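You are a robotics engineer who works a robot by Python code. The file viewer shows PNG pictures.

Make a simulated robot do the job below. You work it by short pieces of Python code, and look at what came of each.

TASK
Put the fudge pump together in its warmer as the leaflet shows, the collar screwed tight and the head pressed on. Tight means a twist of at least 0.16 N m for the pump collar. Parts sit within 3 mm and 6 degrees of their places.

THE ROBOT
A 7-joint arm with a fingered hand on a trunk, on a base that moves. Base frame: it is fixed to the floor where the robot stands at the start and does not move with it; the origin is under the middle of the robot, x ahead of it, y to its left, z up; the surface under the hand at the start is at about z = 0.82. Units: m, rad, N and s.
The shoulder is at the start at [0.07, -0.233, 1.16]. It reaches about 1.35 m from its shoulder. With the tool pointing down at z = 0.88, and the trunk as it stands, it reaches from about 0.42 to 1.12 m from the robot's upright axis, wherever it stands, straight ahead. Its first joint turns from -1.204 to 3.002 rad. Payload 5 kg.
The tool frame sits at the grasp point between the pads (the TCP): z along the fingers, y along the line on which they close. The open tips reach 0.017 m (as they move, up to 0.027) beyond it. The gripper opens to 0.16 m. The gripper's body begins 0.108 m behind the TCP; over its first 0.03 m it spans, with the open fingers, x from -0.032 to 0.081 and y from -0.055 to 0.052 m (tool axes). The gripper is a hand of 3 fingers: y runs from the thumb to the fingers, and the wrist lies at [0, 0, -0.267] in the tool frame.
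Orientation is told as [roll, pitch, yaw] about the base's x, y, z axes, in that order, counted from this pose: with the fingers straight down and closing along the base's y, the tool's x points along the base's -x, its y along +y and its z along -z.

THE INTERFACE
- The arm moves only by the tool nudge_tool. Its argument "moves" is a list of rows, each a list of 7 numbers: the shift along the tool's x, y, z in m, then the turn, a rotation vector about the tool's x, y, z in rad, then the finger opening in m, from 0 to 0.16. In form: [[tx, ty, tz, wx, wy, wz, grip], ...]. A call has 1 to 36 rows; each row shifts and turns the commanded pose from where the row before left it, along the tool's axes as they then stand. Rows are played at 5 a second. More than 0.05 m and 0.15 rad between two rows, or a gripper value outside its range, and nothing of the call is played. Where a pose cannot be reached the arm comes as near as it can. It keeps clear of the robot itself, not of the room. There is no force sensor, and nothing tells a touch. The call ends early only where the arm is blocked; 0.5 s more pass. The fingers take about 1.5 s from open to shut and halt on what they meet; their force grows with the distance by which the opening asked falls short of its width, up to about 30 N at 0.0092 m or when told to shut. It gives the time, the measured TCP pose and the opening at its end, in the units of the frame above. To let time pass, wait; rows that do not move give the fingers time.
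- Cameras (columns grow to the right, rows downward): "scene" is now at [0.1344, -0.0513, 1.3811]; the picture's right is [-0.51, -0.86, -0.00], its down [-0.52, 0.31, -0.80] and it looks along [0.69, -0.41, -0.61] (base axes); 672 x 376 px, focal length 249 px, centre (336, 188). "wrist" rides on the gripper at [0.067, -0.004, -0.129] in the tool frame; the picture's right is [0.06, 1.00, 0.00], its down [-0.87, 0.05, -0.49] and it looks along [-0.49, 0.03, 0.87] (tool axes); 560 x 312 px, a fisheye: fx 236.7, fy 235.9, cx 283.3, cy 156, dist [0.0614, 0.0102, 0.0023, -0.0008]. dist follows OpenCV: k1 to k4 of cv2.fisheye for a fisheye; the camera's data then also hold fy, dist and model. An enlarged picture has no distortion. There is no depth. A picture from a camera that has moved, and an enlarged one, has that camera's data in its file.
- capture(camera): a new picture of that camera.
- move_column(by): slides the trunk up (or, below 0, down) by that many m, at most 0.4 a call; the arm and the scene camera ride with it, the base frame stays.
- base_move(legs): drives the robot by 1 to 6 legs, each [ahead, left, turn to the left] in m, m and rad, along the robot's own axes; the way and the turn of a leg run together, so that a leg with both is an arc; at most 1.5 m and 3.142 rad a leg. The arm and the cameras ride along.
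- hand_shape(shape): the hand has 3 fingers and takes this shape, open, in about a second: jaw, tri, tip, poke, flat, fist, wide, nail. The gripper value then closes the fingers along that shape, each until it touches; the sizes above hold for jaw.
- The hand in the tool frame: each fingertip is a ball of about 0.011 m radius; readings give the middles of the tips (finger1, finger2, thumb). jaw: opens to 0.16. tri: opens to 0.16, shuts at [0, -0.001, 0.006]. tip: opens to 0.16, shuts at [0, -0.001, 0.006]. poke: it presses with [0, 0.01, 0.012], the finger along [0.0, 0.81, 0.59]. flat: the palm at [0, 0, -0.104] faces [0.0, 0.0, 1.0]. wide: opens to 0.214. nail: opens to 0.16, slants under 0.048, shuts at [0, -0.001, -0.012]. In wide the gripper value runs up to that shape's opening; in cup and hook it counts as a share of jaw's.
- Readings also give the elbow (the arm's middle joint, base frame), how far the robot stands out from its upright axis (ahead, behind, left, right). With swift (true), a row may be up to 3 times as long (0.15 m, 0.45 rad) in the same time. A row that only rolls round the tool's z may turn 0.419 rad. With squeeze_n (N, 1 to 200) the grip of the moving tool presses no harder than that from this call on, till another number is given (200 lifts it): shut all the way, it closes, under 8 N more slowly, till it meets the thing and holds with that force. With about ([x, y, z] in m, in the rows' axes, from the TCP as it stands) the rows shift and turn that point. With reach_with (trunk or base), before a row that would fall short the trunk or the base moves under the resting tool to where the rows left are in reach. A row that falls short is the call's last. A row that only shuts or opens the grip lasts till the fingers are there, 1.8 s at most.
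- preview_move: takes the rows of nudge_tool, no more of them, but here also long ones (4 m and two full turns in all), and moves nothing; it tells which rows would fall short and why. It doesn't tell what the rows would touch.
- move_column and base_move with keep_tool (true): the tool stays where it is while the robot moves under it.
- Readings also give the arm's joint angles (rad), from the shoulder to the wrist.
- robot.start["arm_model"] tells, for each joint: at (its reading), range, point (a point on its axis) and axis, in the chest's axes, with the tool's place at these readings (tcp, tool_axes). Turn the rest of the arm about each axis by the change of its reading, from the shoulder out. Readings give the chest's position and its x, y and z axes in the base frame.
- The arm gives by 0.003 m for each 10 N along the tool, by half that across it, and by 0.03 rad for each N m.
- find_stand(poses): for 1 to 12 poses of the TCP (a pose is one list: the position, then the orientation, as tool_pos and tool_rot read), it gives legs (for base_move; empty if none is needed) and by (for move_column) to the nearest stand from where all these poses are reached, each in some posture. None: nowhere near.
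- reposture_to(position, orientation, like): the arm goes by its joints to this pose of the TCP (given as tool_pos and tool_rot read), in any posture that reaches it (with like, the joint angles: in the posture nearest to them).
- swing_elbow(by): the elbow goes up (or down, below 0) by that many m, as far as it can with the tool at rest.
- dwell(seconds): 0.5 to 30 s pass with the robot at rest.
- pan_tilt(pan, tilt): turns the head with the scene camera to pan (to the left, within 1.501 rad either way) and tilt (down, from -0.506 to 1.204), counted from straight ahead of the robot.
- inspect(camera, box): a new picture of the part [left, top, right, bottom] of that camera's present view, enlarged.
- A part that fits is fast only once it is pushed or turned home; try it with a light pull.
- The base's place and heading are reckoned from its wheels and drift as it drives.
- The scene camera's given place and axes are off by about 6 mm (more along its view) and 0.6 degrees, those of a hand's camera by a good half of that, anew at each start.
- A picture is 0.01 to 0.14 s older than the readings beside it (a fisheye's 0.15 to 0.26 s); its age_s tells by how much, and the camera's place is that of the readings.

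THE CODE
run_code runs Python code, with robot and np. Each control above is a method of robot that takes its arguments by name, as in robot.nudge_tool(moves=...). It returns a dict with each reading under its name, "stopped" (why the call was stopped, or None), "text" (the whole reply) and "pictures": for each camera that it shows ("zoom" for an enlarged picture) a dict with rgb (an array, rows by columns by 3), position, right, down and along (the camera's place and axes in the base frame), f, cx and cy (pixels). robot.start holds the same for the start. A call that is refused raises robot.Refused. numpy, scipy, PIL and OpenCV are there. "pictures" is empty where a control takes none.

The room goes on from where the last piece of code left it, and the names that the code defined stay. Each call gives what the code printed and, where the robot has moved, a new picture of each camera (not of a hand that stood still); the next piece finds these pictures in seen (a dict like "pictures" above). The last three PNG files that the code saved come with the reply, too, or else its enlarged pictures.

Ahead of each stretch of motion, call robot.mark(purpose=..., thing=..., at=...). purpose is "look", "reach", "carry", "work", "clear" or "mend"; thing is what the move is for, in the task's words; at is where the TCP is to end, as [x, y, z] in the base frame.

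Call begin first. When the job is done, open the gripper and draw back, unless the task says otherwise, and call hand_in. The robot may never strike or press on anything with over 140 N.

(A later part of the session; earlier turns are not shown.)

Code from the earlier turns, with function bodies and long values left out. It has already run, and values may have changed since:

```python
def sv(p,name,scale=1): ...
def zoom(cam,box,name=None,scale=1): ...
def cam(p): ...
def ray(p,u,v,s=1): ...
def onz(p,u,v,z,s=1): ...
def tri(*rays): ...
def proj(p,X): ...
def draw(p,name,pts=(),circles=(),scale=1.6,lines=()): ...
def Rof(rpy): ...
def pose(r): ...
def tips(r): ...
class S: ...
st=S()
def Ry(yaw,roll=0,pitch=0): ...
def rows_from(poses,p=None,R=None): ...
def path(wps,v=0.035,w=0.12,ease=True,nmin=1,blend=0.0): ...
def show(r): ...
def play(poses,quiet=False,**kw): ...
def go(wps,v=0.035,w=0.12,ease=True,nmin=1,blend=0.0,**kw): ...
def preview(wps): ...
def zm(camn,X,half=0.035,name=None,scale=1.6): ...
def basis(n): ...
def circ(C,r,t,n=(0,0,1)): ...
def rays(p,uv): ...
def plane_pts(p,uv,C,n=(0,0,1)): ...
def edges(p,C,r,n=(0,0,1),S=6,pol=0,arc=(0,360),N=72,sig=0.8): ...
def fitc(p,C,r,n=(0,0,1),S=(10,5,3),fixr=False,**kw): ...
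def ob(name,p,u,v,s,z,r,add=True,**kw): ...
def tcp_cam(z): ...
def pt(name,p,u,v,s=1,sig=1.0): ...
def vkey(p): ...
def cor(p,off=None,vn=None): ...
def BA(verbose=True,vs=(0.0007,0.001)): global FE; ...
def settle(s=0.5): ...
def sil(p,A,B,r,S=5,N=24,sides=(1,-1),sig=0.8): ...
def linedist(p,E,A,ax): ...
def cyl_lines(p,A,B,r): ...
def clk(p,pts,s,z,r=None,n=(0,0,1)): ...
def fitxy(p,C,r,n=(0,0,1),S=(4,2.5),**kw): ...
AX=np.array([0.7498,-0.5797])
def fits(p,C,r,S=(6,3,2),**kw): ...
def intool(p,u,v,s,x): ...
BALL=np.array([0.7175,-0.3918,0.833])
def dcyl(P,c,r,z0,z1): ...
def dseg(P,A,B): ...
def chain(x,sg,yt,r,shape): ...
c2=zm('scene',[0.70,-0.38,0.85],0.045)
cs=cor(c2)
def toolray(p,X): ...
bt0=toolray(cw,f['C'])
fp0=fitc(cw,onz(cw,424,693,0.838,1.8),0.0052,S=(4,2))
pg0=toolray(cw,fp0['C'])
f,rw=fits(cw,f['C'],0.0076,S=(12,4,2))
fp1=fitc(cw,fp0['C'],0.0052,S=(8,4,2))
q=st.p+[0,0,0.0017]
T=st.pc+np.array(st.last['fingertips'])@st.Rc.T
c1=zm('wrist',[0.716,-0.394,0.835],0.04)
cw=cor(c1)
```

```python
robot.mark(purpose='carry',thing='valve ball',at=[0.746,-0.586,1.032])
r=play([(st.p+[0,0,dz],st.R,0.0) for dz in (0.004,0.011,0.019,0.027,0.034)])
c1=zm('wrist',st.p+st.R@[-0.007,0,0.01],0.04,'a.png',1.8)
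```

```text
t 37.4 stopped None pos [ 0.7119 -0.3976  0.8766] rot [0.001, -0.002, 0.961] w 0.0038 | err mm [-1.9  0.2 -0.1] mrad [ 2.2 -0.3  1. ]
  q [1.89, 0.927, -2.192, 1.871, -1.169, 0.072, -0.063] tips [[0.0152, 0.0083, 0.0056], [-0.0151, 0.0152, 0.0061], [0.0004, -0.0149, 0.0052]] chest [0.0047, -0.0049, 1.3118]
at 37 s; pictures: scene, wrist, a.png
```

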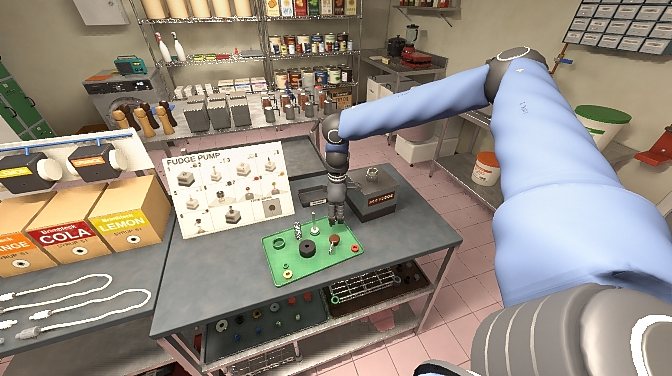

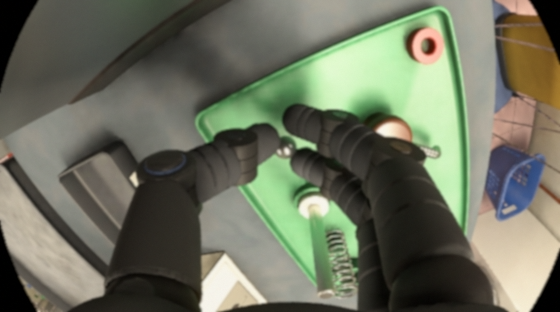

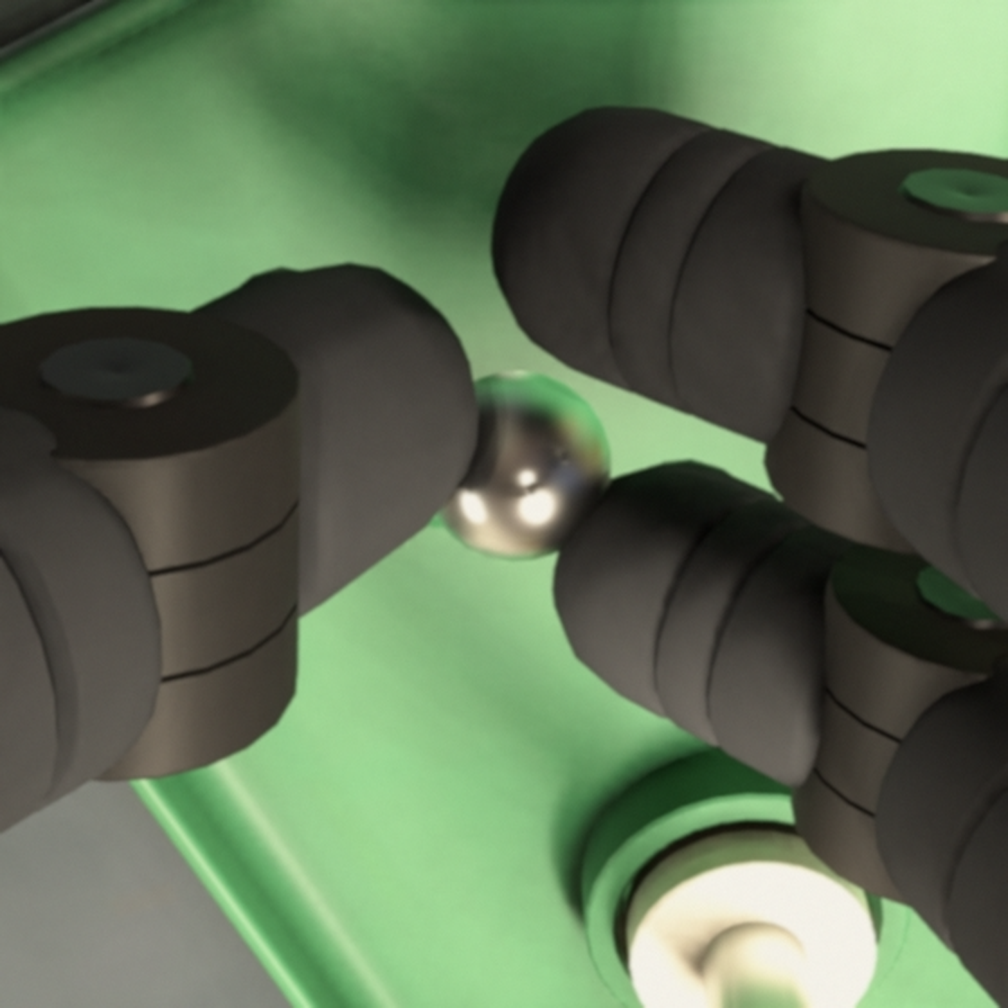

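```python
q=np.array([*AX,0])-st.R@np.array([-0.007,0.002,0]); q[2]=1.034; print(q)
go([([st.p[0],st.p[1]-0.01,1.0],None,None),([0.728,-0.47,1.052],None,None),([q[0],q[1]+0.012,1.052],None,None),(q,None,None)],v=0.036,blend=0.9,quiet=True)
show(st.last)
c1=zm('wrist',st.p+st.R@[-0.007,0,0.015],0.04); cw=cor(c1)
draw(cw,'a.png',circles=[([*AX,1.0108],0.0144)],scale=1.5)
c2=zm('scene',[*AX,1.02],0.04,'b.png',1.5)
```

```text
[ 0.7474 -0.5866  1.034 ]
t 40.1 stopped None pos [ 0.7464 -0.5878  1.0341] rot [0.001, -0.002, 0.961] w 0.0038 | err mm [-1.  -1.2  0.1] mrad [ 2.2 -0.3  1. ]
  q [2.196, 1.04, -2.311, 1.625, -1.368, 0.286, -0.463] tips [[0.0152, 0.0083, 0.0056], [-0.0151, 0.0152, 0.0061], [0.0004, -0.0149, 0.0052]] chest [0.0044, -0.0081, 1.309]
at 40 s; pictures: scene, wrist, a.png, b.png
```

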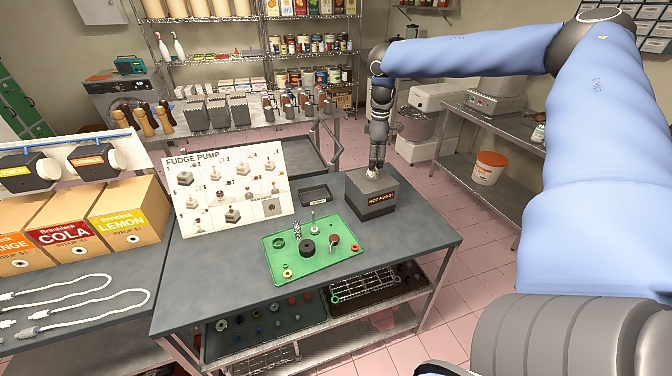

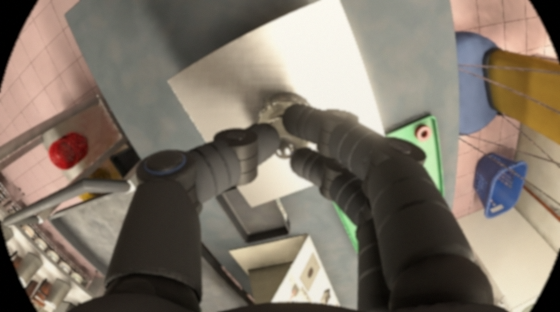

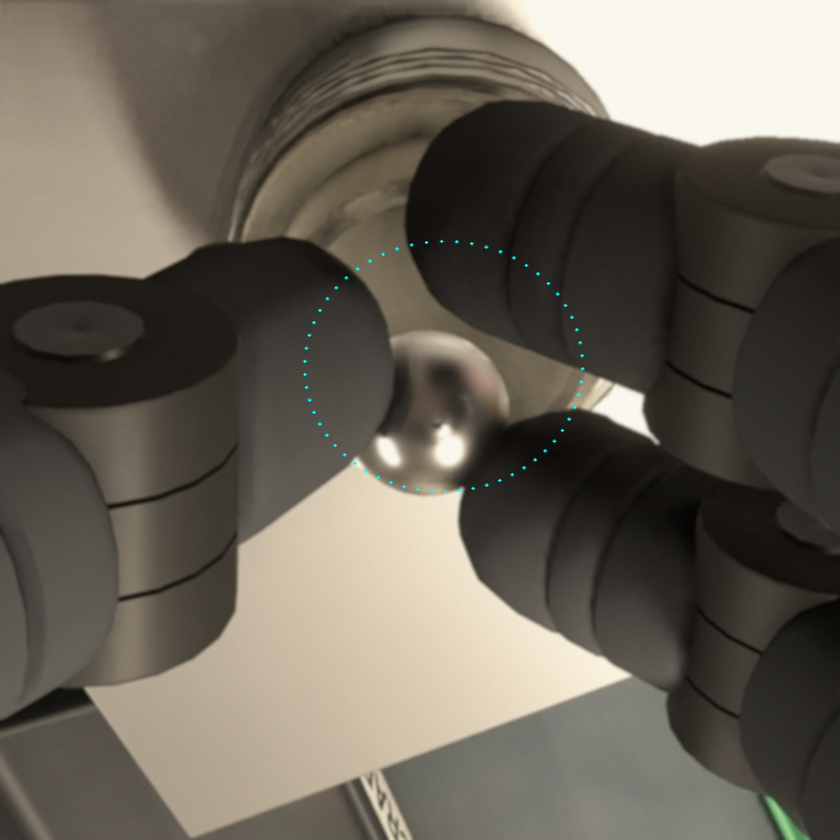

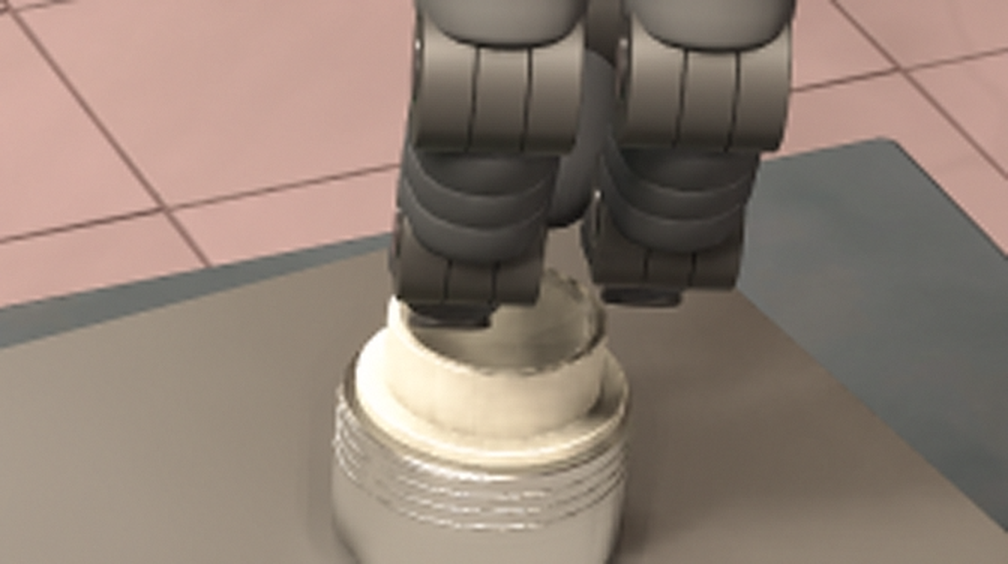

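```python
settle(0.5)
c1=zm('wrist',st.p+st.R@[-0.007,0,0.015],0.04); cw=cor(c1)
draw(cw,'a.png',circles=[([*AX,1.0108],0.0144),([*AX,1.0005],0.0213)],scale=1.5)
```

```text
settled t 40.6 tcp(cam) [ 0.7472 -0.5889  1.0356] err mm [-0.2 -2.3  1.6] read [0.7465, -0.5877, 1.034] [0.001, -0.002, 0.961] w 0.0038 tips [[0.0152, 0.0083, 0.0056], [-0.0151, 0.0152, 0.0061], [0.0004, -0.0149, 0.0052]] q [2.196, 1.04, -2.311, 1.625, -1.368, 0.284, -0.463]
at 41 s; pictures: scene, wrist, a.png
```

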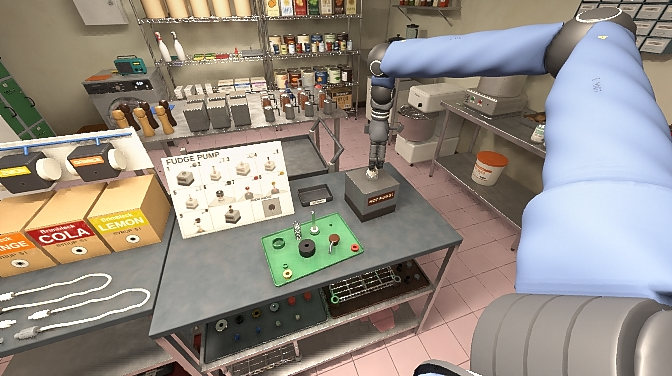

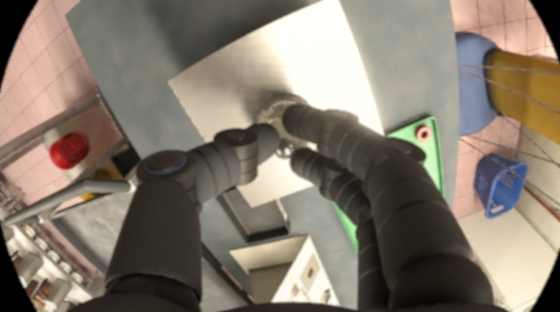

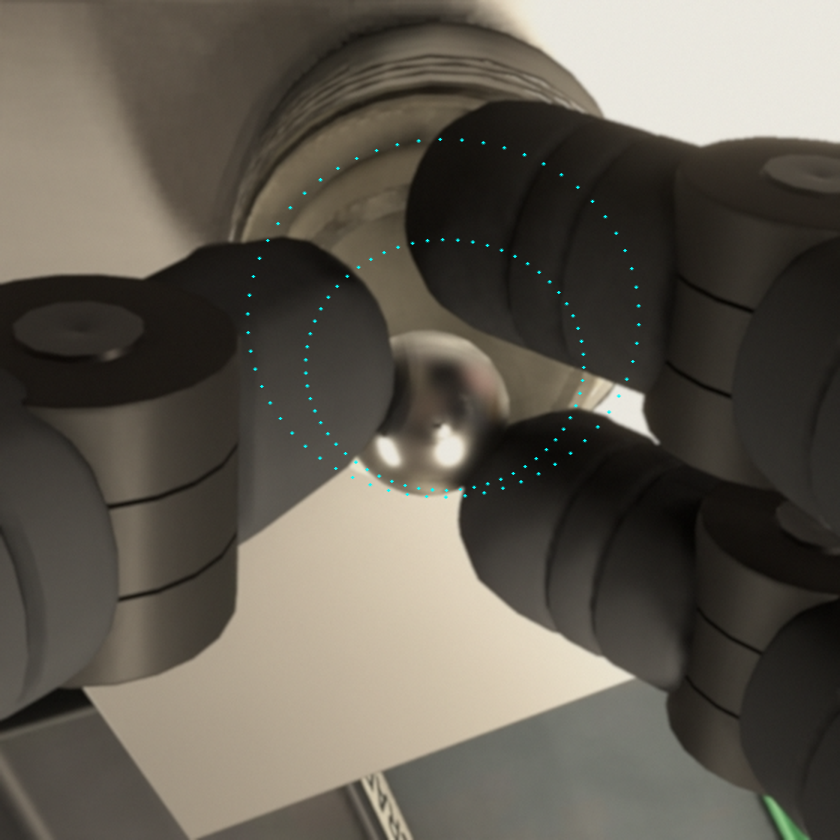

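```python
play([(st.p+[0,0,-0.002],st.R,0.0),(st.p+[0,0,-0.002],st.R,0.028),(st.p+[0,0,-0.002],st.R,0.028)],quiet=True)
robot.mark(purpose='reach',thing='spring',at=[0.739,-0.2475,0.893])
go([([0.772,-0.53,1.06],None,0.045)],v=0.03,quiet=True)
settle(0.5)
c1=zm('wrist',[*AX,1.0],0.03,'a.png',1.5)
```

```text
settled t 43.8 tcp(cam) [ 0.7721 -0.5314  1.0616] err mm [ 0.1 -1.4  1.6] read [0.7714, -0.531, 1.0612] [0.001, -0.002, 0.961] w 0.0444 tips [[0.015, 0.0329, 0.0059], [-0.0151, 0.0326, 0.0056], [-0.0002, -0.0351, 0.0061]] q [2.187, 0.956, -2.274, 1.628, -1.372, 0.325, -0.379]
at 44 s; pictures: scene, wrist, a.png
```

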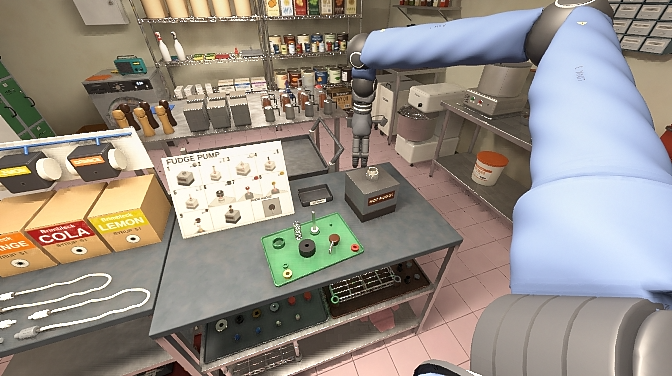

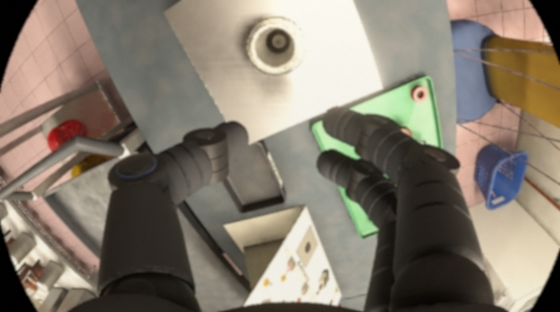

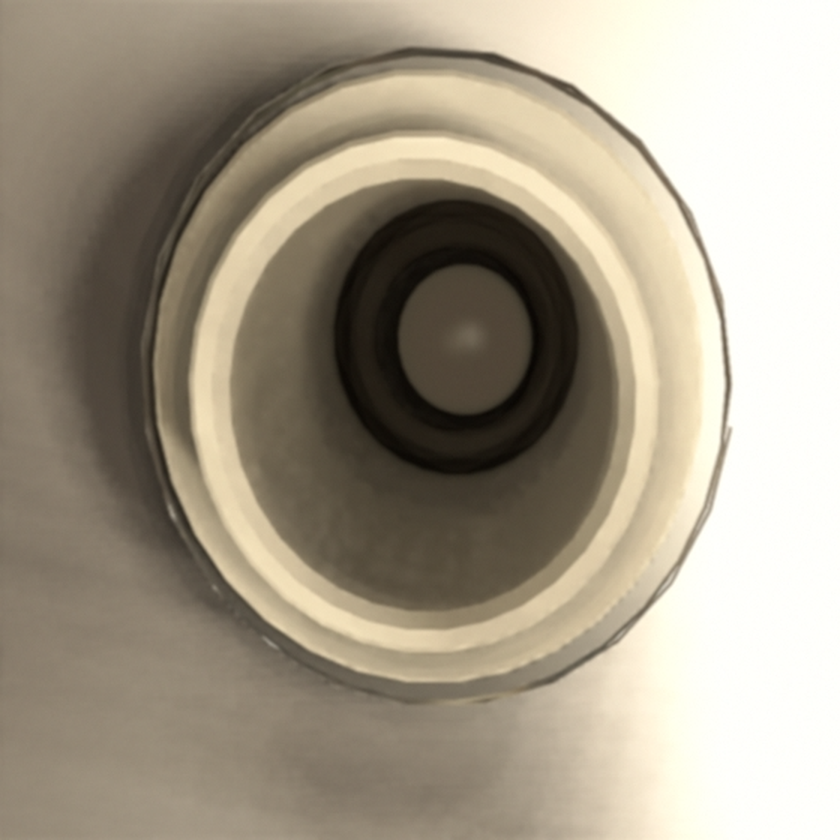

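```python
cw=cor(c1); fb=fitc(cw,onz(cw,423,395,1.0108,1.5),0.0144,pol=1,S=(8,4,2)); print('barrel',fb['C'],fb['r'],fb['rms'],'rel cmd',fb['C']-st.pc+st.p)
SPR=np.array([0.7395,-0.2475,0.899])
q=SPR+[-0.002,-0.002,0]-st.R@np.array([0,0.0035,0])
go([([0.748,-0.30,1.02],None,0.045),([q[0],q[1],0.935],None,0.045)],v=0.04,blend=1.2,quiet=True)
settle(0.6)
c1=zm('wrist',SPR-[0,0,0.02],0.045); cw=cor(c1)
draw(cw,'a.png',circles=[(SPR,0.012),(SPR-[0,0,0.072],0.012)],scale=1.8)
c2=zm('scene',SPR-[0,0,0.015],0.06); cs=cor(c2)
T=st.pc+np.array(st.last['fingertips'])@st.Rc.T
draw(cs,'b.png',pts=T,circles=[(SPR,0.012),(SPR-[0,0,0.072],0.012)],scale=1.8)
```

```text
barrel [ 0.7492 -0.5819  1.0108] 0.01440367179441352 0.18145164993504243 rel cmd [ 0.7491 -0.5805  1.0092]
settled t 46.9 tcp(cam) [ 0.7416 -0.2524  0.9345] err mm [ 1.3 -0.9 -0.5] read [0.7375, -0.2535, 0.9339] [0.001, -0.002, 0.961] w 0.0444 tips [[0.015, 0.0329, 0.0059], [-0.0151, 0.0326, 0.0056], [-0.0002, -0.0351, 0.0061]] q [1.939, 0.702, -2.14, 1.887, -1.178, 0.162, 0.176]
at 47 s; pictures: scene, wrist, a.png, b.png
```

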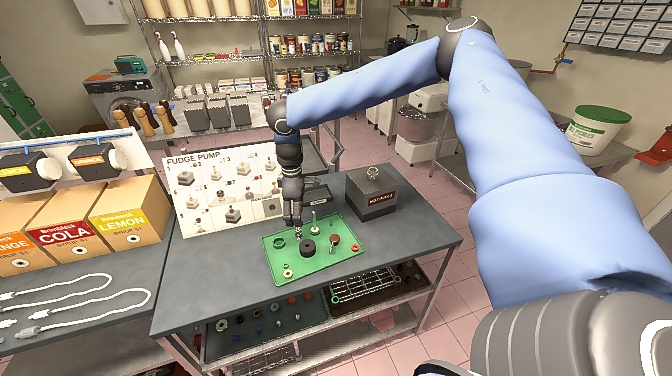

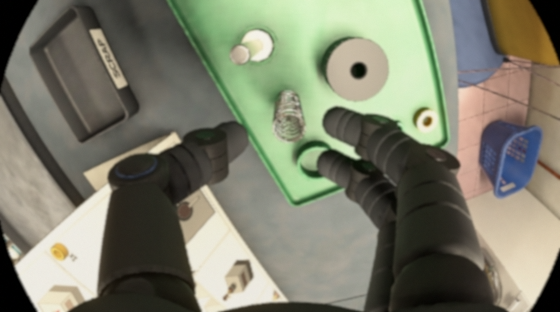

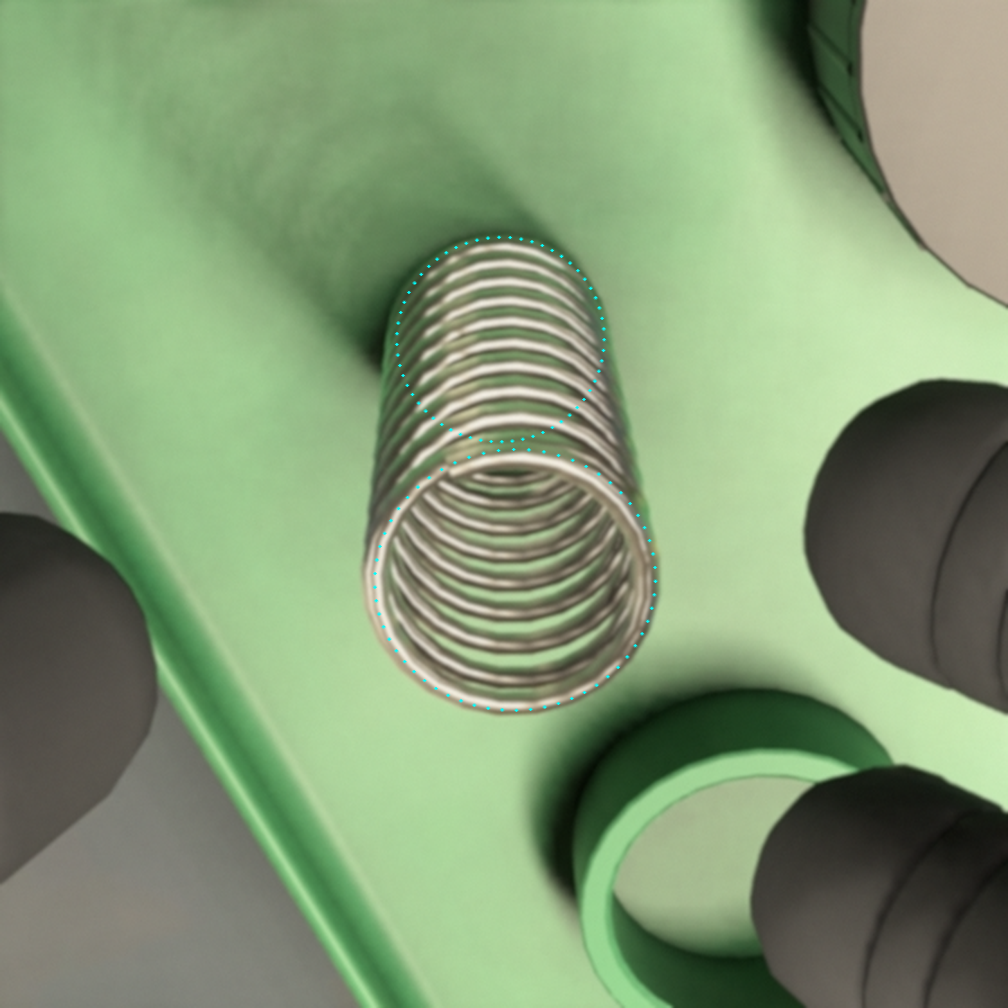

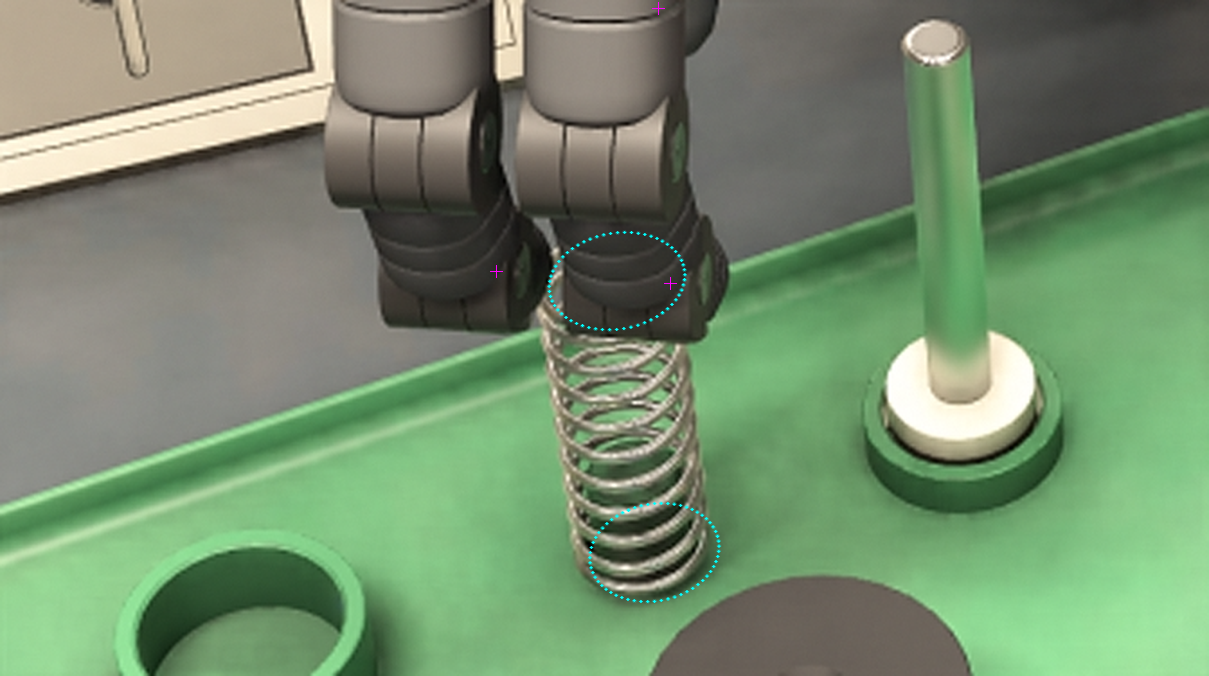

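```python
d=st.R@np.array([-0.0028,0.0008,0]); q=st.p+d; q[2]=0.8935
go([([q[0],q[1],0.92],None,0.042),(q,None,0.036)],v=0.014,quiet=True)
play([(st.p,st.R,0.0)],quiet=True,squeeze_n=5)
settle(0.5)
c1=zm('wrist',SPR-[0,0,0.01],0.045); cw=cor(c1)
draw(cw,'a.png',circles=[(SPR,0.0126),(SPR-[0,0,0.072],0.0126)],scale=1.5)
c2=zm('scene',SPR-[0,0,0.025],0.06,'b.png',1.5)
```

```text
settled t 49.9 tcp(cam) [ 0.7429 -0.2486  0.8938] err mm [1.6 0.2 0.3] read [0.7404, -0.2502, 0.8939] [0.001, -0.002, 0.961] w 0.0156 tips [[0.0153, 0.0192, 0.007], [-0.0145, 0.0202, 0.0059], [0.0001, -0.0188, 0.0055]] q [1.888, 0.686, -2.161, 1.866, -1.136, 0.122, 0.173]
at 50 s; pictures: scene, wrist, a.png, b.png
```

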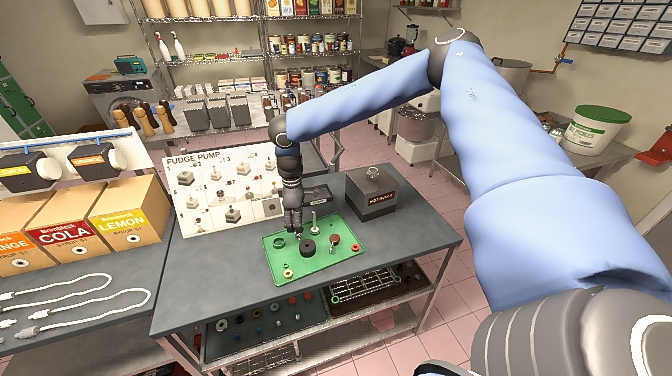

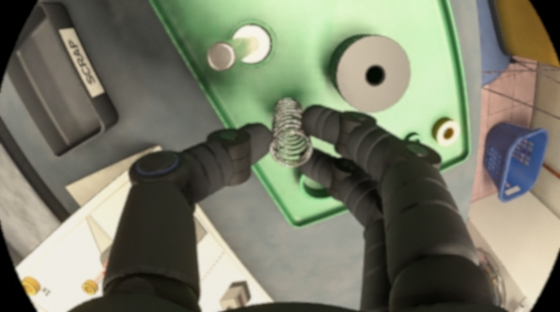

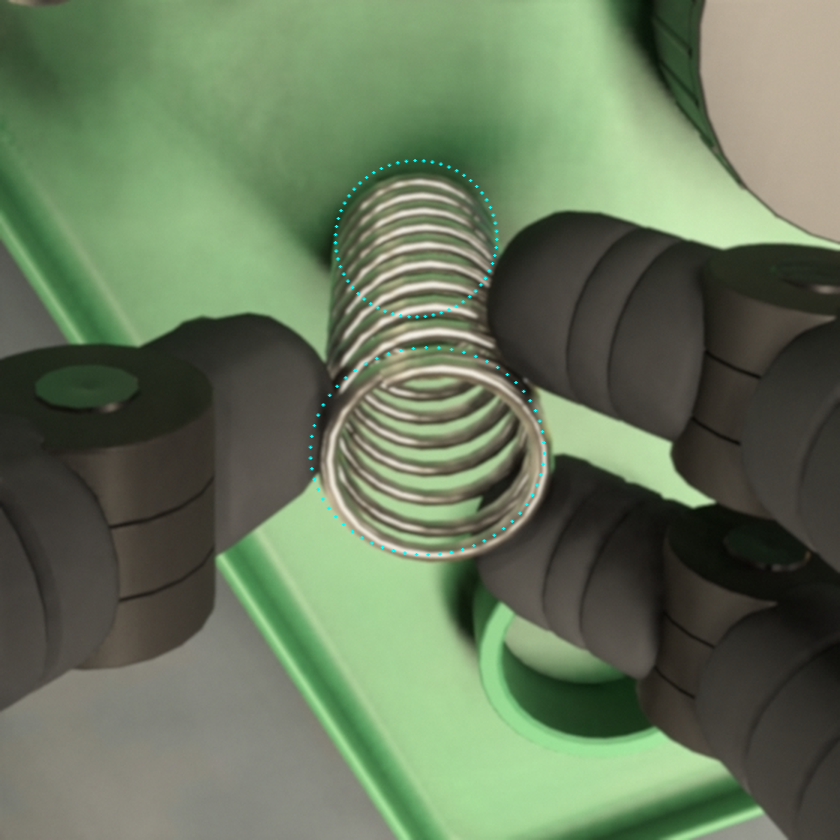

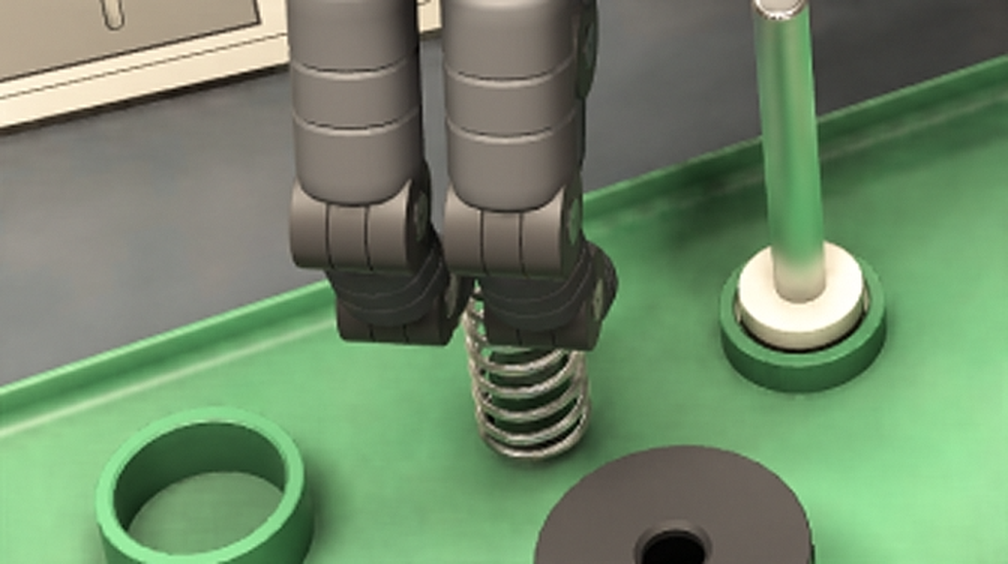

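```python
robot.mark(purpose='carry',thing='spring',at=[0.7524,-0.5834,1.033])
AX=np.array([0.749,-0.581])
q=np.array([*AX,0])-st.R@np.array([0,0.0042,0]); q[2]=1.092
ps=[(st.p+[0,0,dz],st.R,0.0) for dz in (0.005,0.015,0.03)]
p0=st.p.copy(); st.p=ps[-1][0]
ps+=path([([p0[0],p0[1],1.02],None,None),([0.745,-0.40,1.105],None,None),([q[0],q[1]+0.02,1.105],None,None),(q,None,None)],v=0.038,blend=1.0)
st.p=p0; play(ps,quiet=True)
settle(0.6)
c1=zm('wrist',[*AX,1.04],0.045); cw=cor(c1)
Sb=st.pc+st.Rc@[0,0.0042,0.068]; Stp=st.pc+st.Rc@[0,0.0042,-0.005]
draw(cw,'a.png',circles=[([*AX,1.0108],0.0144),(Sb,0.0126),(Stp,0.0126)],scale=1.8)
c2=zm('scene',[*AX,1.035],0.045); cs=cor(c2)
draw(cs,'b.png',circles=[([*AX,1.0108],0.0144),(Sb,0.0126)],scale=1.8)
```

```text
settled t 54.5 tcp(cam) [ 0.7526 -0.5838  1.0928] err mm [ 0.2 -0.4  0.8] read [0.7519, -0.5845, 1.0924] [0.001, -0.002, 0.961] w 0.0164 tips [[0.0144, 0.0191, 0.0062], [-0.0145, 0.0202, 0.0059], [0.0001, -0.0188, 0.0055]] q [2.299, 0.995, -2.372, 1.606, -1.396, 0.36, -0.473]
at 54 s; pictures: scene, wrist, a.png, b.png
```

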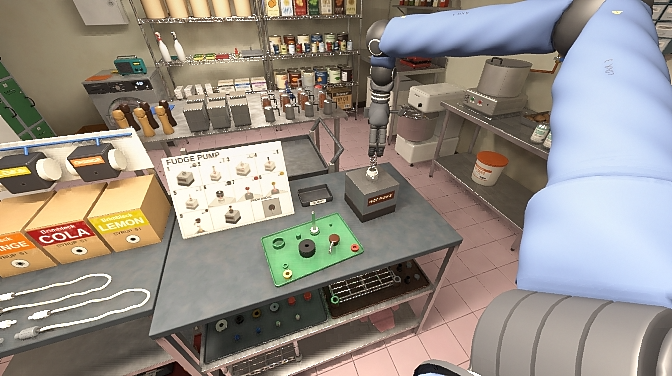

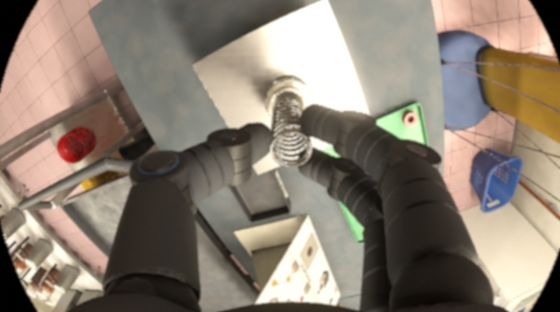

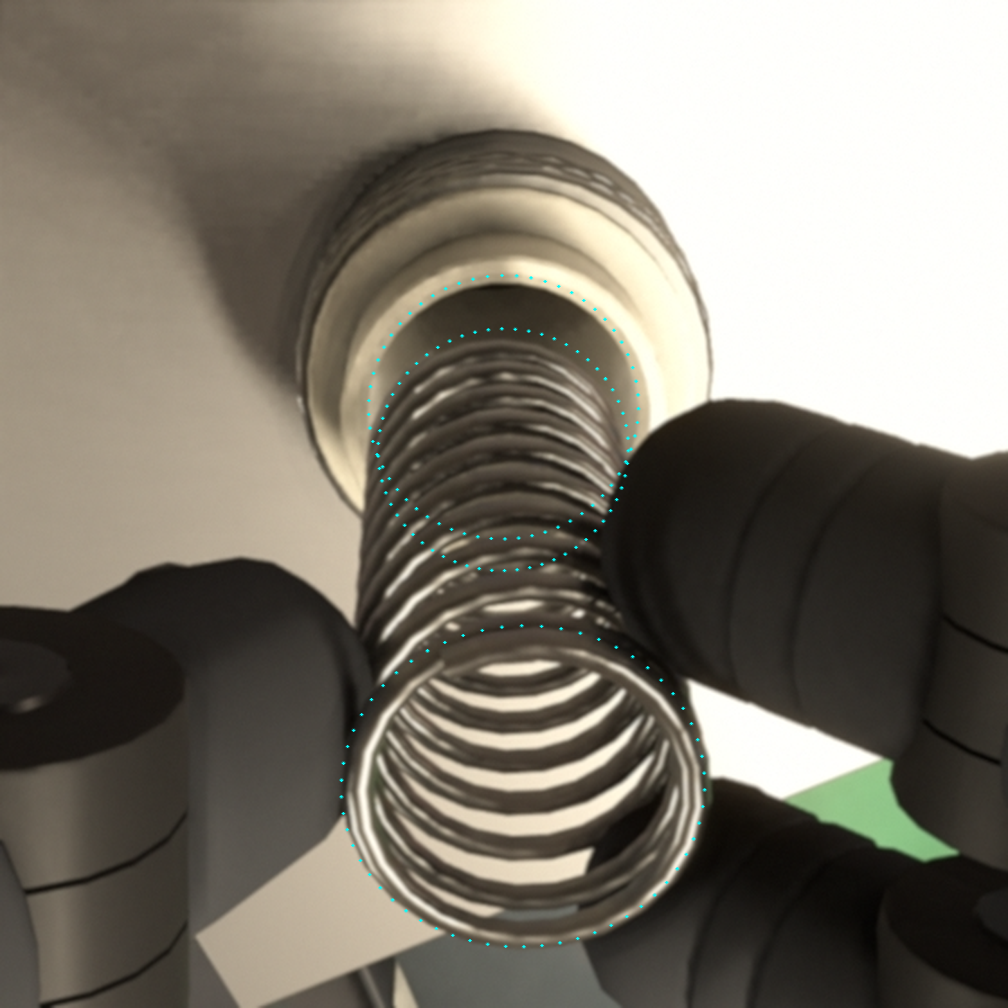

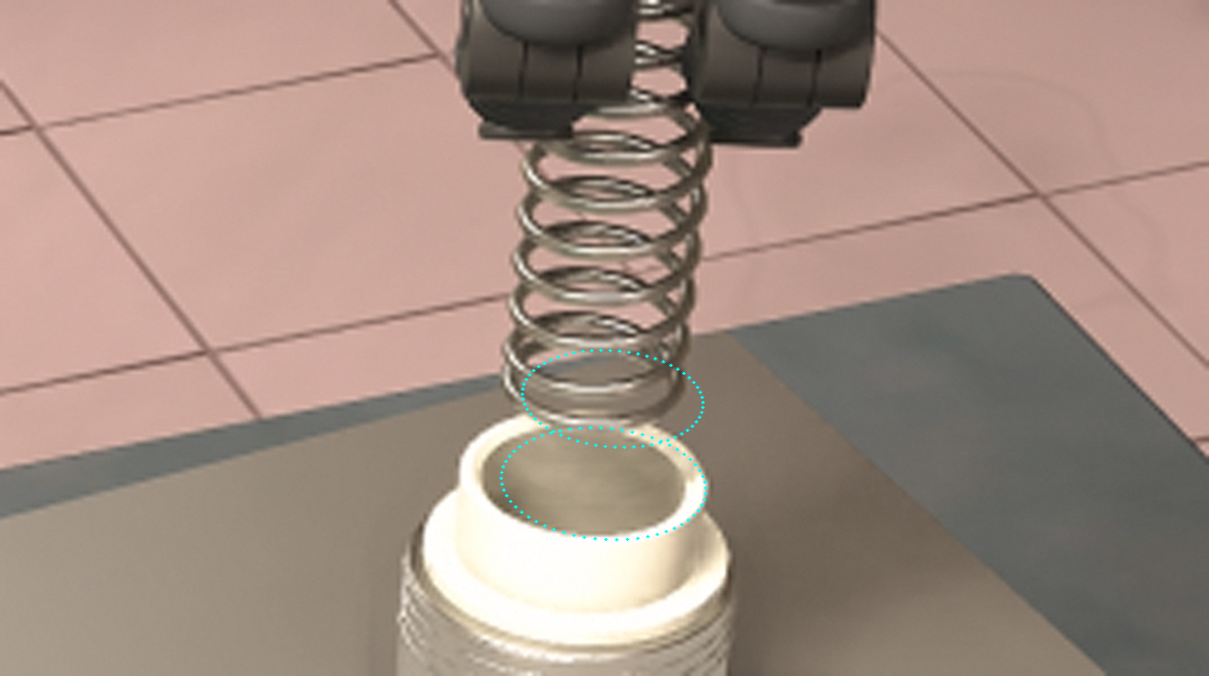

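```python
go([([st.p[0],st.p[1],1.032],None,None)],v=0.012,quiet=True)
show(st.last)
c2=zm('scene',[*AX,1.025],0.045,'b.png',1.5)
play([(st.p,st.R,0.036),(st.p,st.R,0.036)],quiet=True)
robot.mark(purpose='reach',thing='plunger',at=[0.729,-0.317,0.922])
go([([0.772,-0.533,1.06],None,0.036)],v=0.03,quiet=True)
settle(0.5)
c1=zm('wrist',[*AX,1.0],0.03,'a.png',1.5)
```

```text
t 56.4 stopped None pos [ 0.7505 -0.5846  1.032 ] rot [0.001, -0.002, 0.961] w 0.0164 | err mm [-1.9 -1.2  0. ] mrad [ 2.2 -0.3  1. ]
  q [2.224, 1.012, -2.379, 1.623, -1.321, 0.311, -0.447] tips [[0.0144, 0.0191, 0.0062], [-0.0145, 0.0202, 0.0059], [0.0001, -0.0188, 0.0055]] chest [0.0062, -0.0074, 1.3104]
settled t 59.3 tcp(cam) [ 0.772  -0.534   1.0615] err mm [ 0.  -1.   1.5] read [0.771, -0.5335, 1.0596] [0.001, -0.002, 0.961] w 0.0344 tips [[0.0149, 0.0293, 0.0074], [-0.0147, 0.0277, 0.0059], [0.0001, -0.029, 0.0054]] q [2.224, 0.941, -2.34, 1.634, -1.332, 0.347, -0.374]
at 59 s; pictures: scene, wrist, b.png, a.png
```

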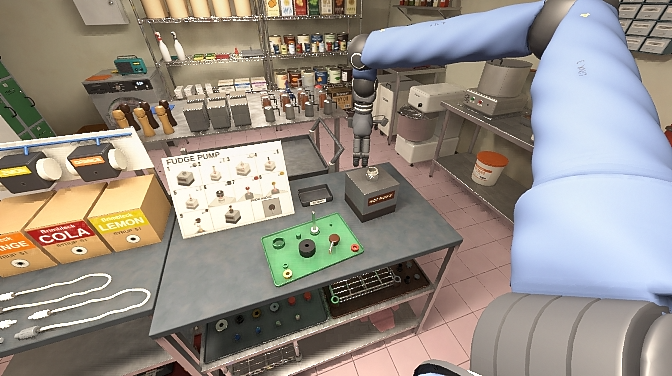

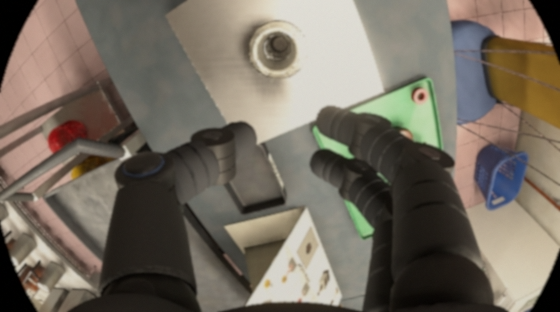

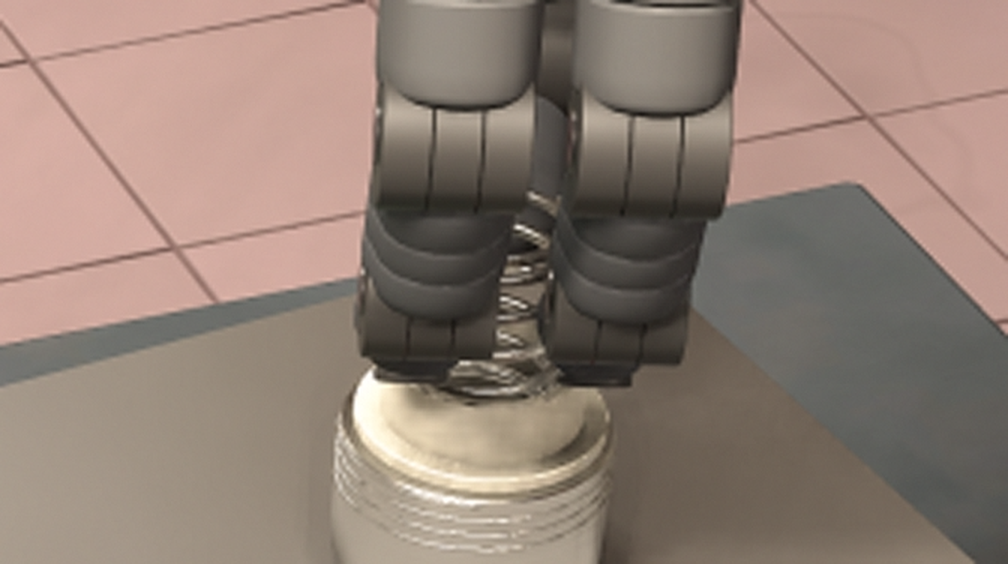

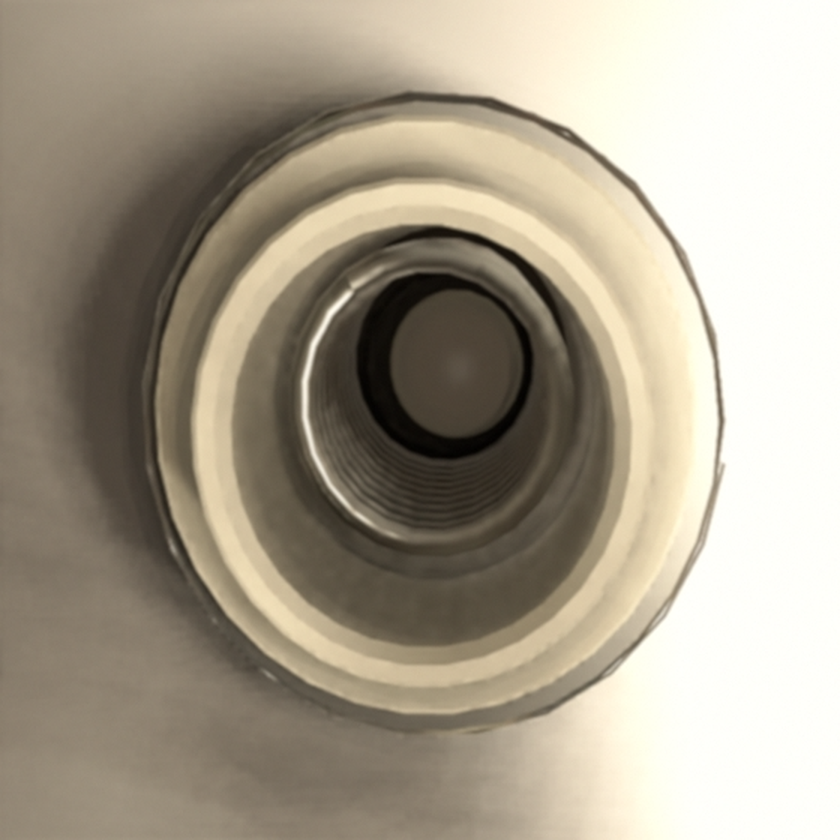

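```python
ROD=np.array([0.7325,-0.3105,0.9305])
q=ROD-st.R@np.array([0.008,0.0005,0])
go([([0.745,-0.36,1.035],None,0.032),([q[0],q[1],0.962],None,0.028)],v=0.04,blend=1.0,quiet=True)
settle(0.6)
c1=zm('wrist',ROD-[0,0,0.03],0.045); cw=cor(c1)
draw(cw,'a.png',circles=[(ROD,0.00575),(ROD-[0,0,0.087],0.0137)],scale=1.8)
c2=zm('scene',ROD-[0,0,0.03],0.075); cs=cor(c2)
T=st.pc+np.array(st.last['fingertips'])@st.Rc.T
draw(cs,'b.png',pts=T,circles=[(ROD,0.00575),(ROD-[0,0,0.087],0.0137)],scale=1.8)
```

```text
settled t 62.2 tcp(cam) [ 0.7376 -0.3051  0.9622] err mm [ 0.1 -0.9  0.2] read [0.7357, -0.3052, 0.9616] [0.001, -0.002, 0.961] w 0.0301 tips [[0.015, 0.0241, 0.0063], [-0.0145, 0.0253, 0.0058], [0.0, -0.0256, 0.0048]] q [2.03, 0.763, -2.218, 1.897, -1.168, 0.206, 0.108]
at 62 s; pictures: scene, wrist, a.png, b.png
```

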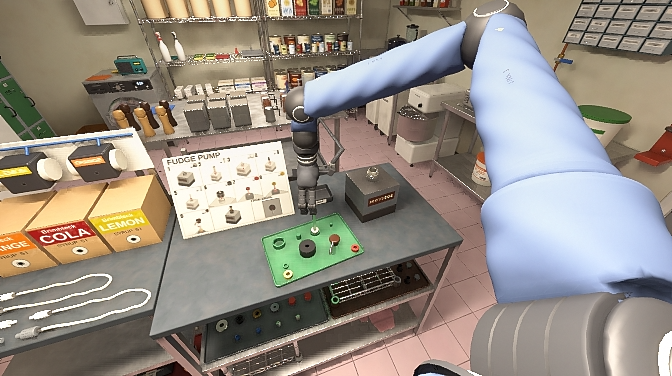

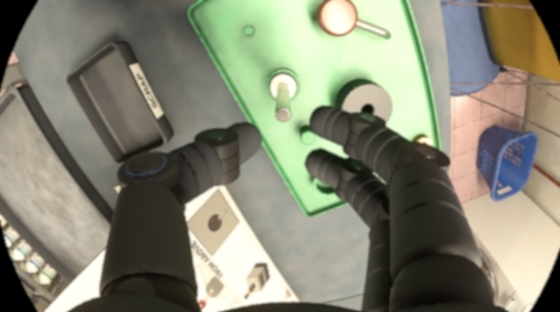

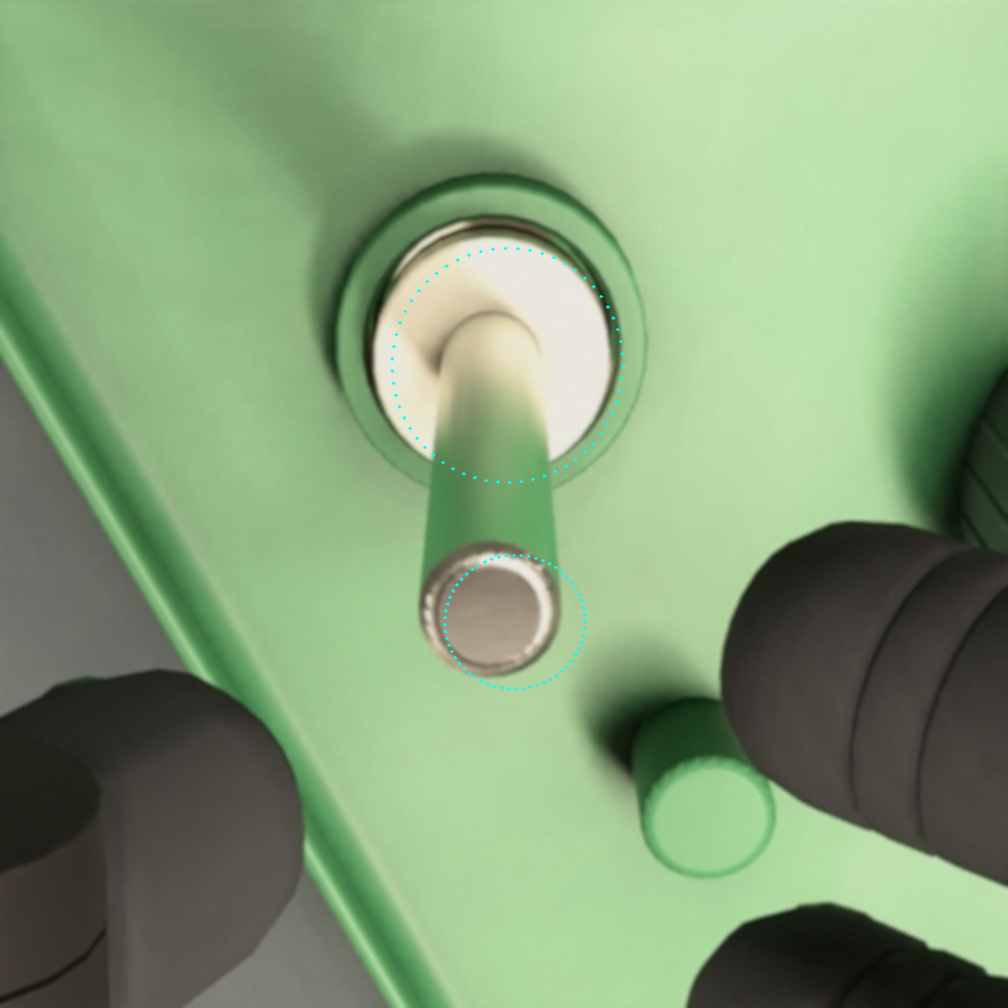

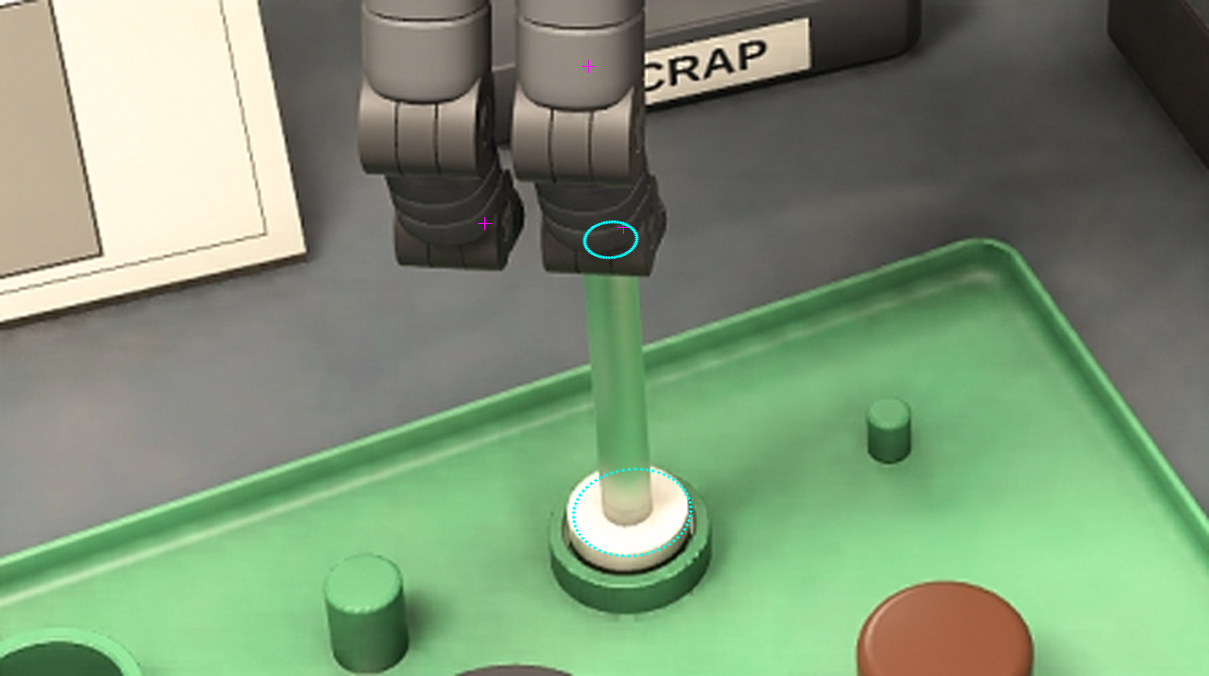

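```python
d=st.R@np.array([0.0006,-0.0013,0]); q=st.p+d; q[2]=0.926
go([([q[0],q[1],0.948],None,0.024),(q,None,0.019)],v=0.013,quiet=True)
play([(st.p,st.R,0.0)],quiet=True,squeeze_n=6)
settle(0.5)
c1=zm('wrist',ROD-[0,0,0.02],0.045); cw=cor(c1)
draw(cw,'a.png',circles=[(ROD,0.00575),(ROD-[0,0,0.087],0.0137)],scale=1.5)
c2=zm('scene',ROD-[0,0,0.04],0.07,'b.png',1.5)
```

```text
settled t 65.4 tcp(cam) [ 0.7396 -0.3069  0.9258] err mm [ 1.4 -1.4 -0.2] read [0.7371, -0.3072, 0.9256] [0.001, -0.002, 0.961] w 0.0029 tips [[0.0151, 0.0133, 0.0071], [-0.0152, 0.0063, 0.0038], [0.0001, -0.013, 0.0041]] q [1.969, 0.766, -2.206, 1.88, -1.152, 0.162, 0.096]
at 65 s; pictures: scene, wrist, a.png, b.png
```

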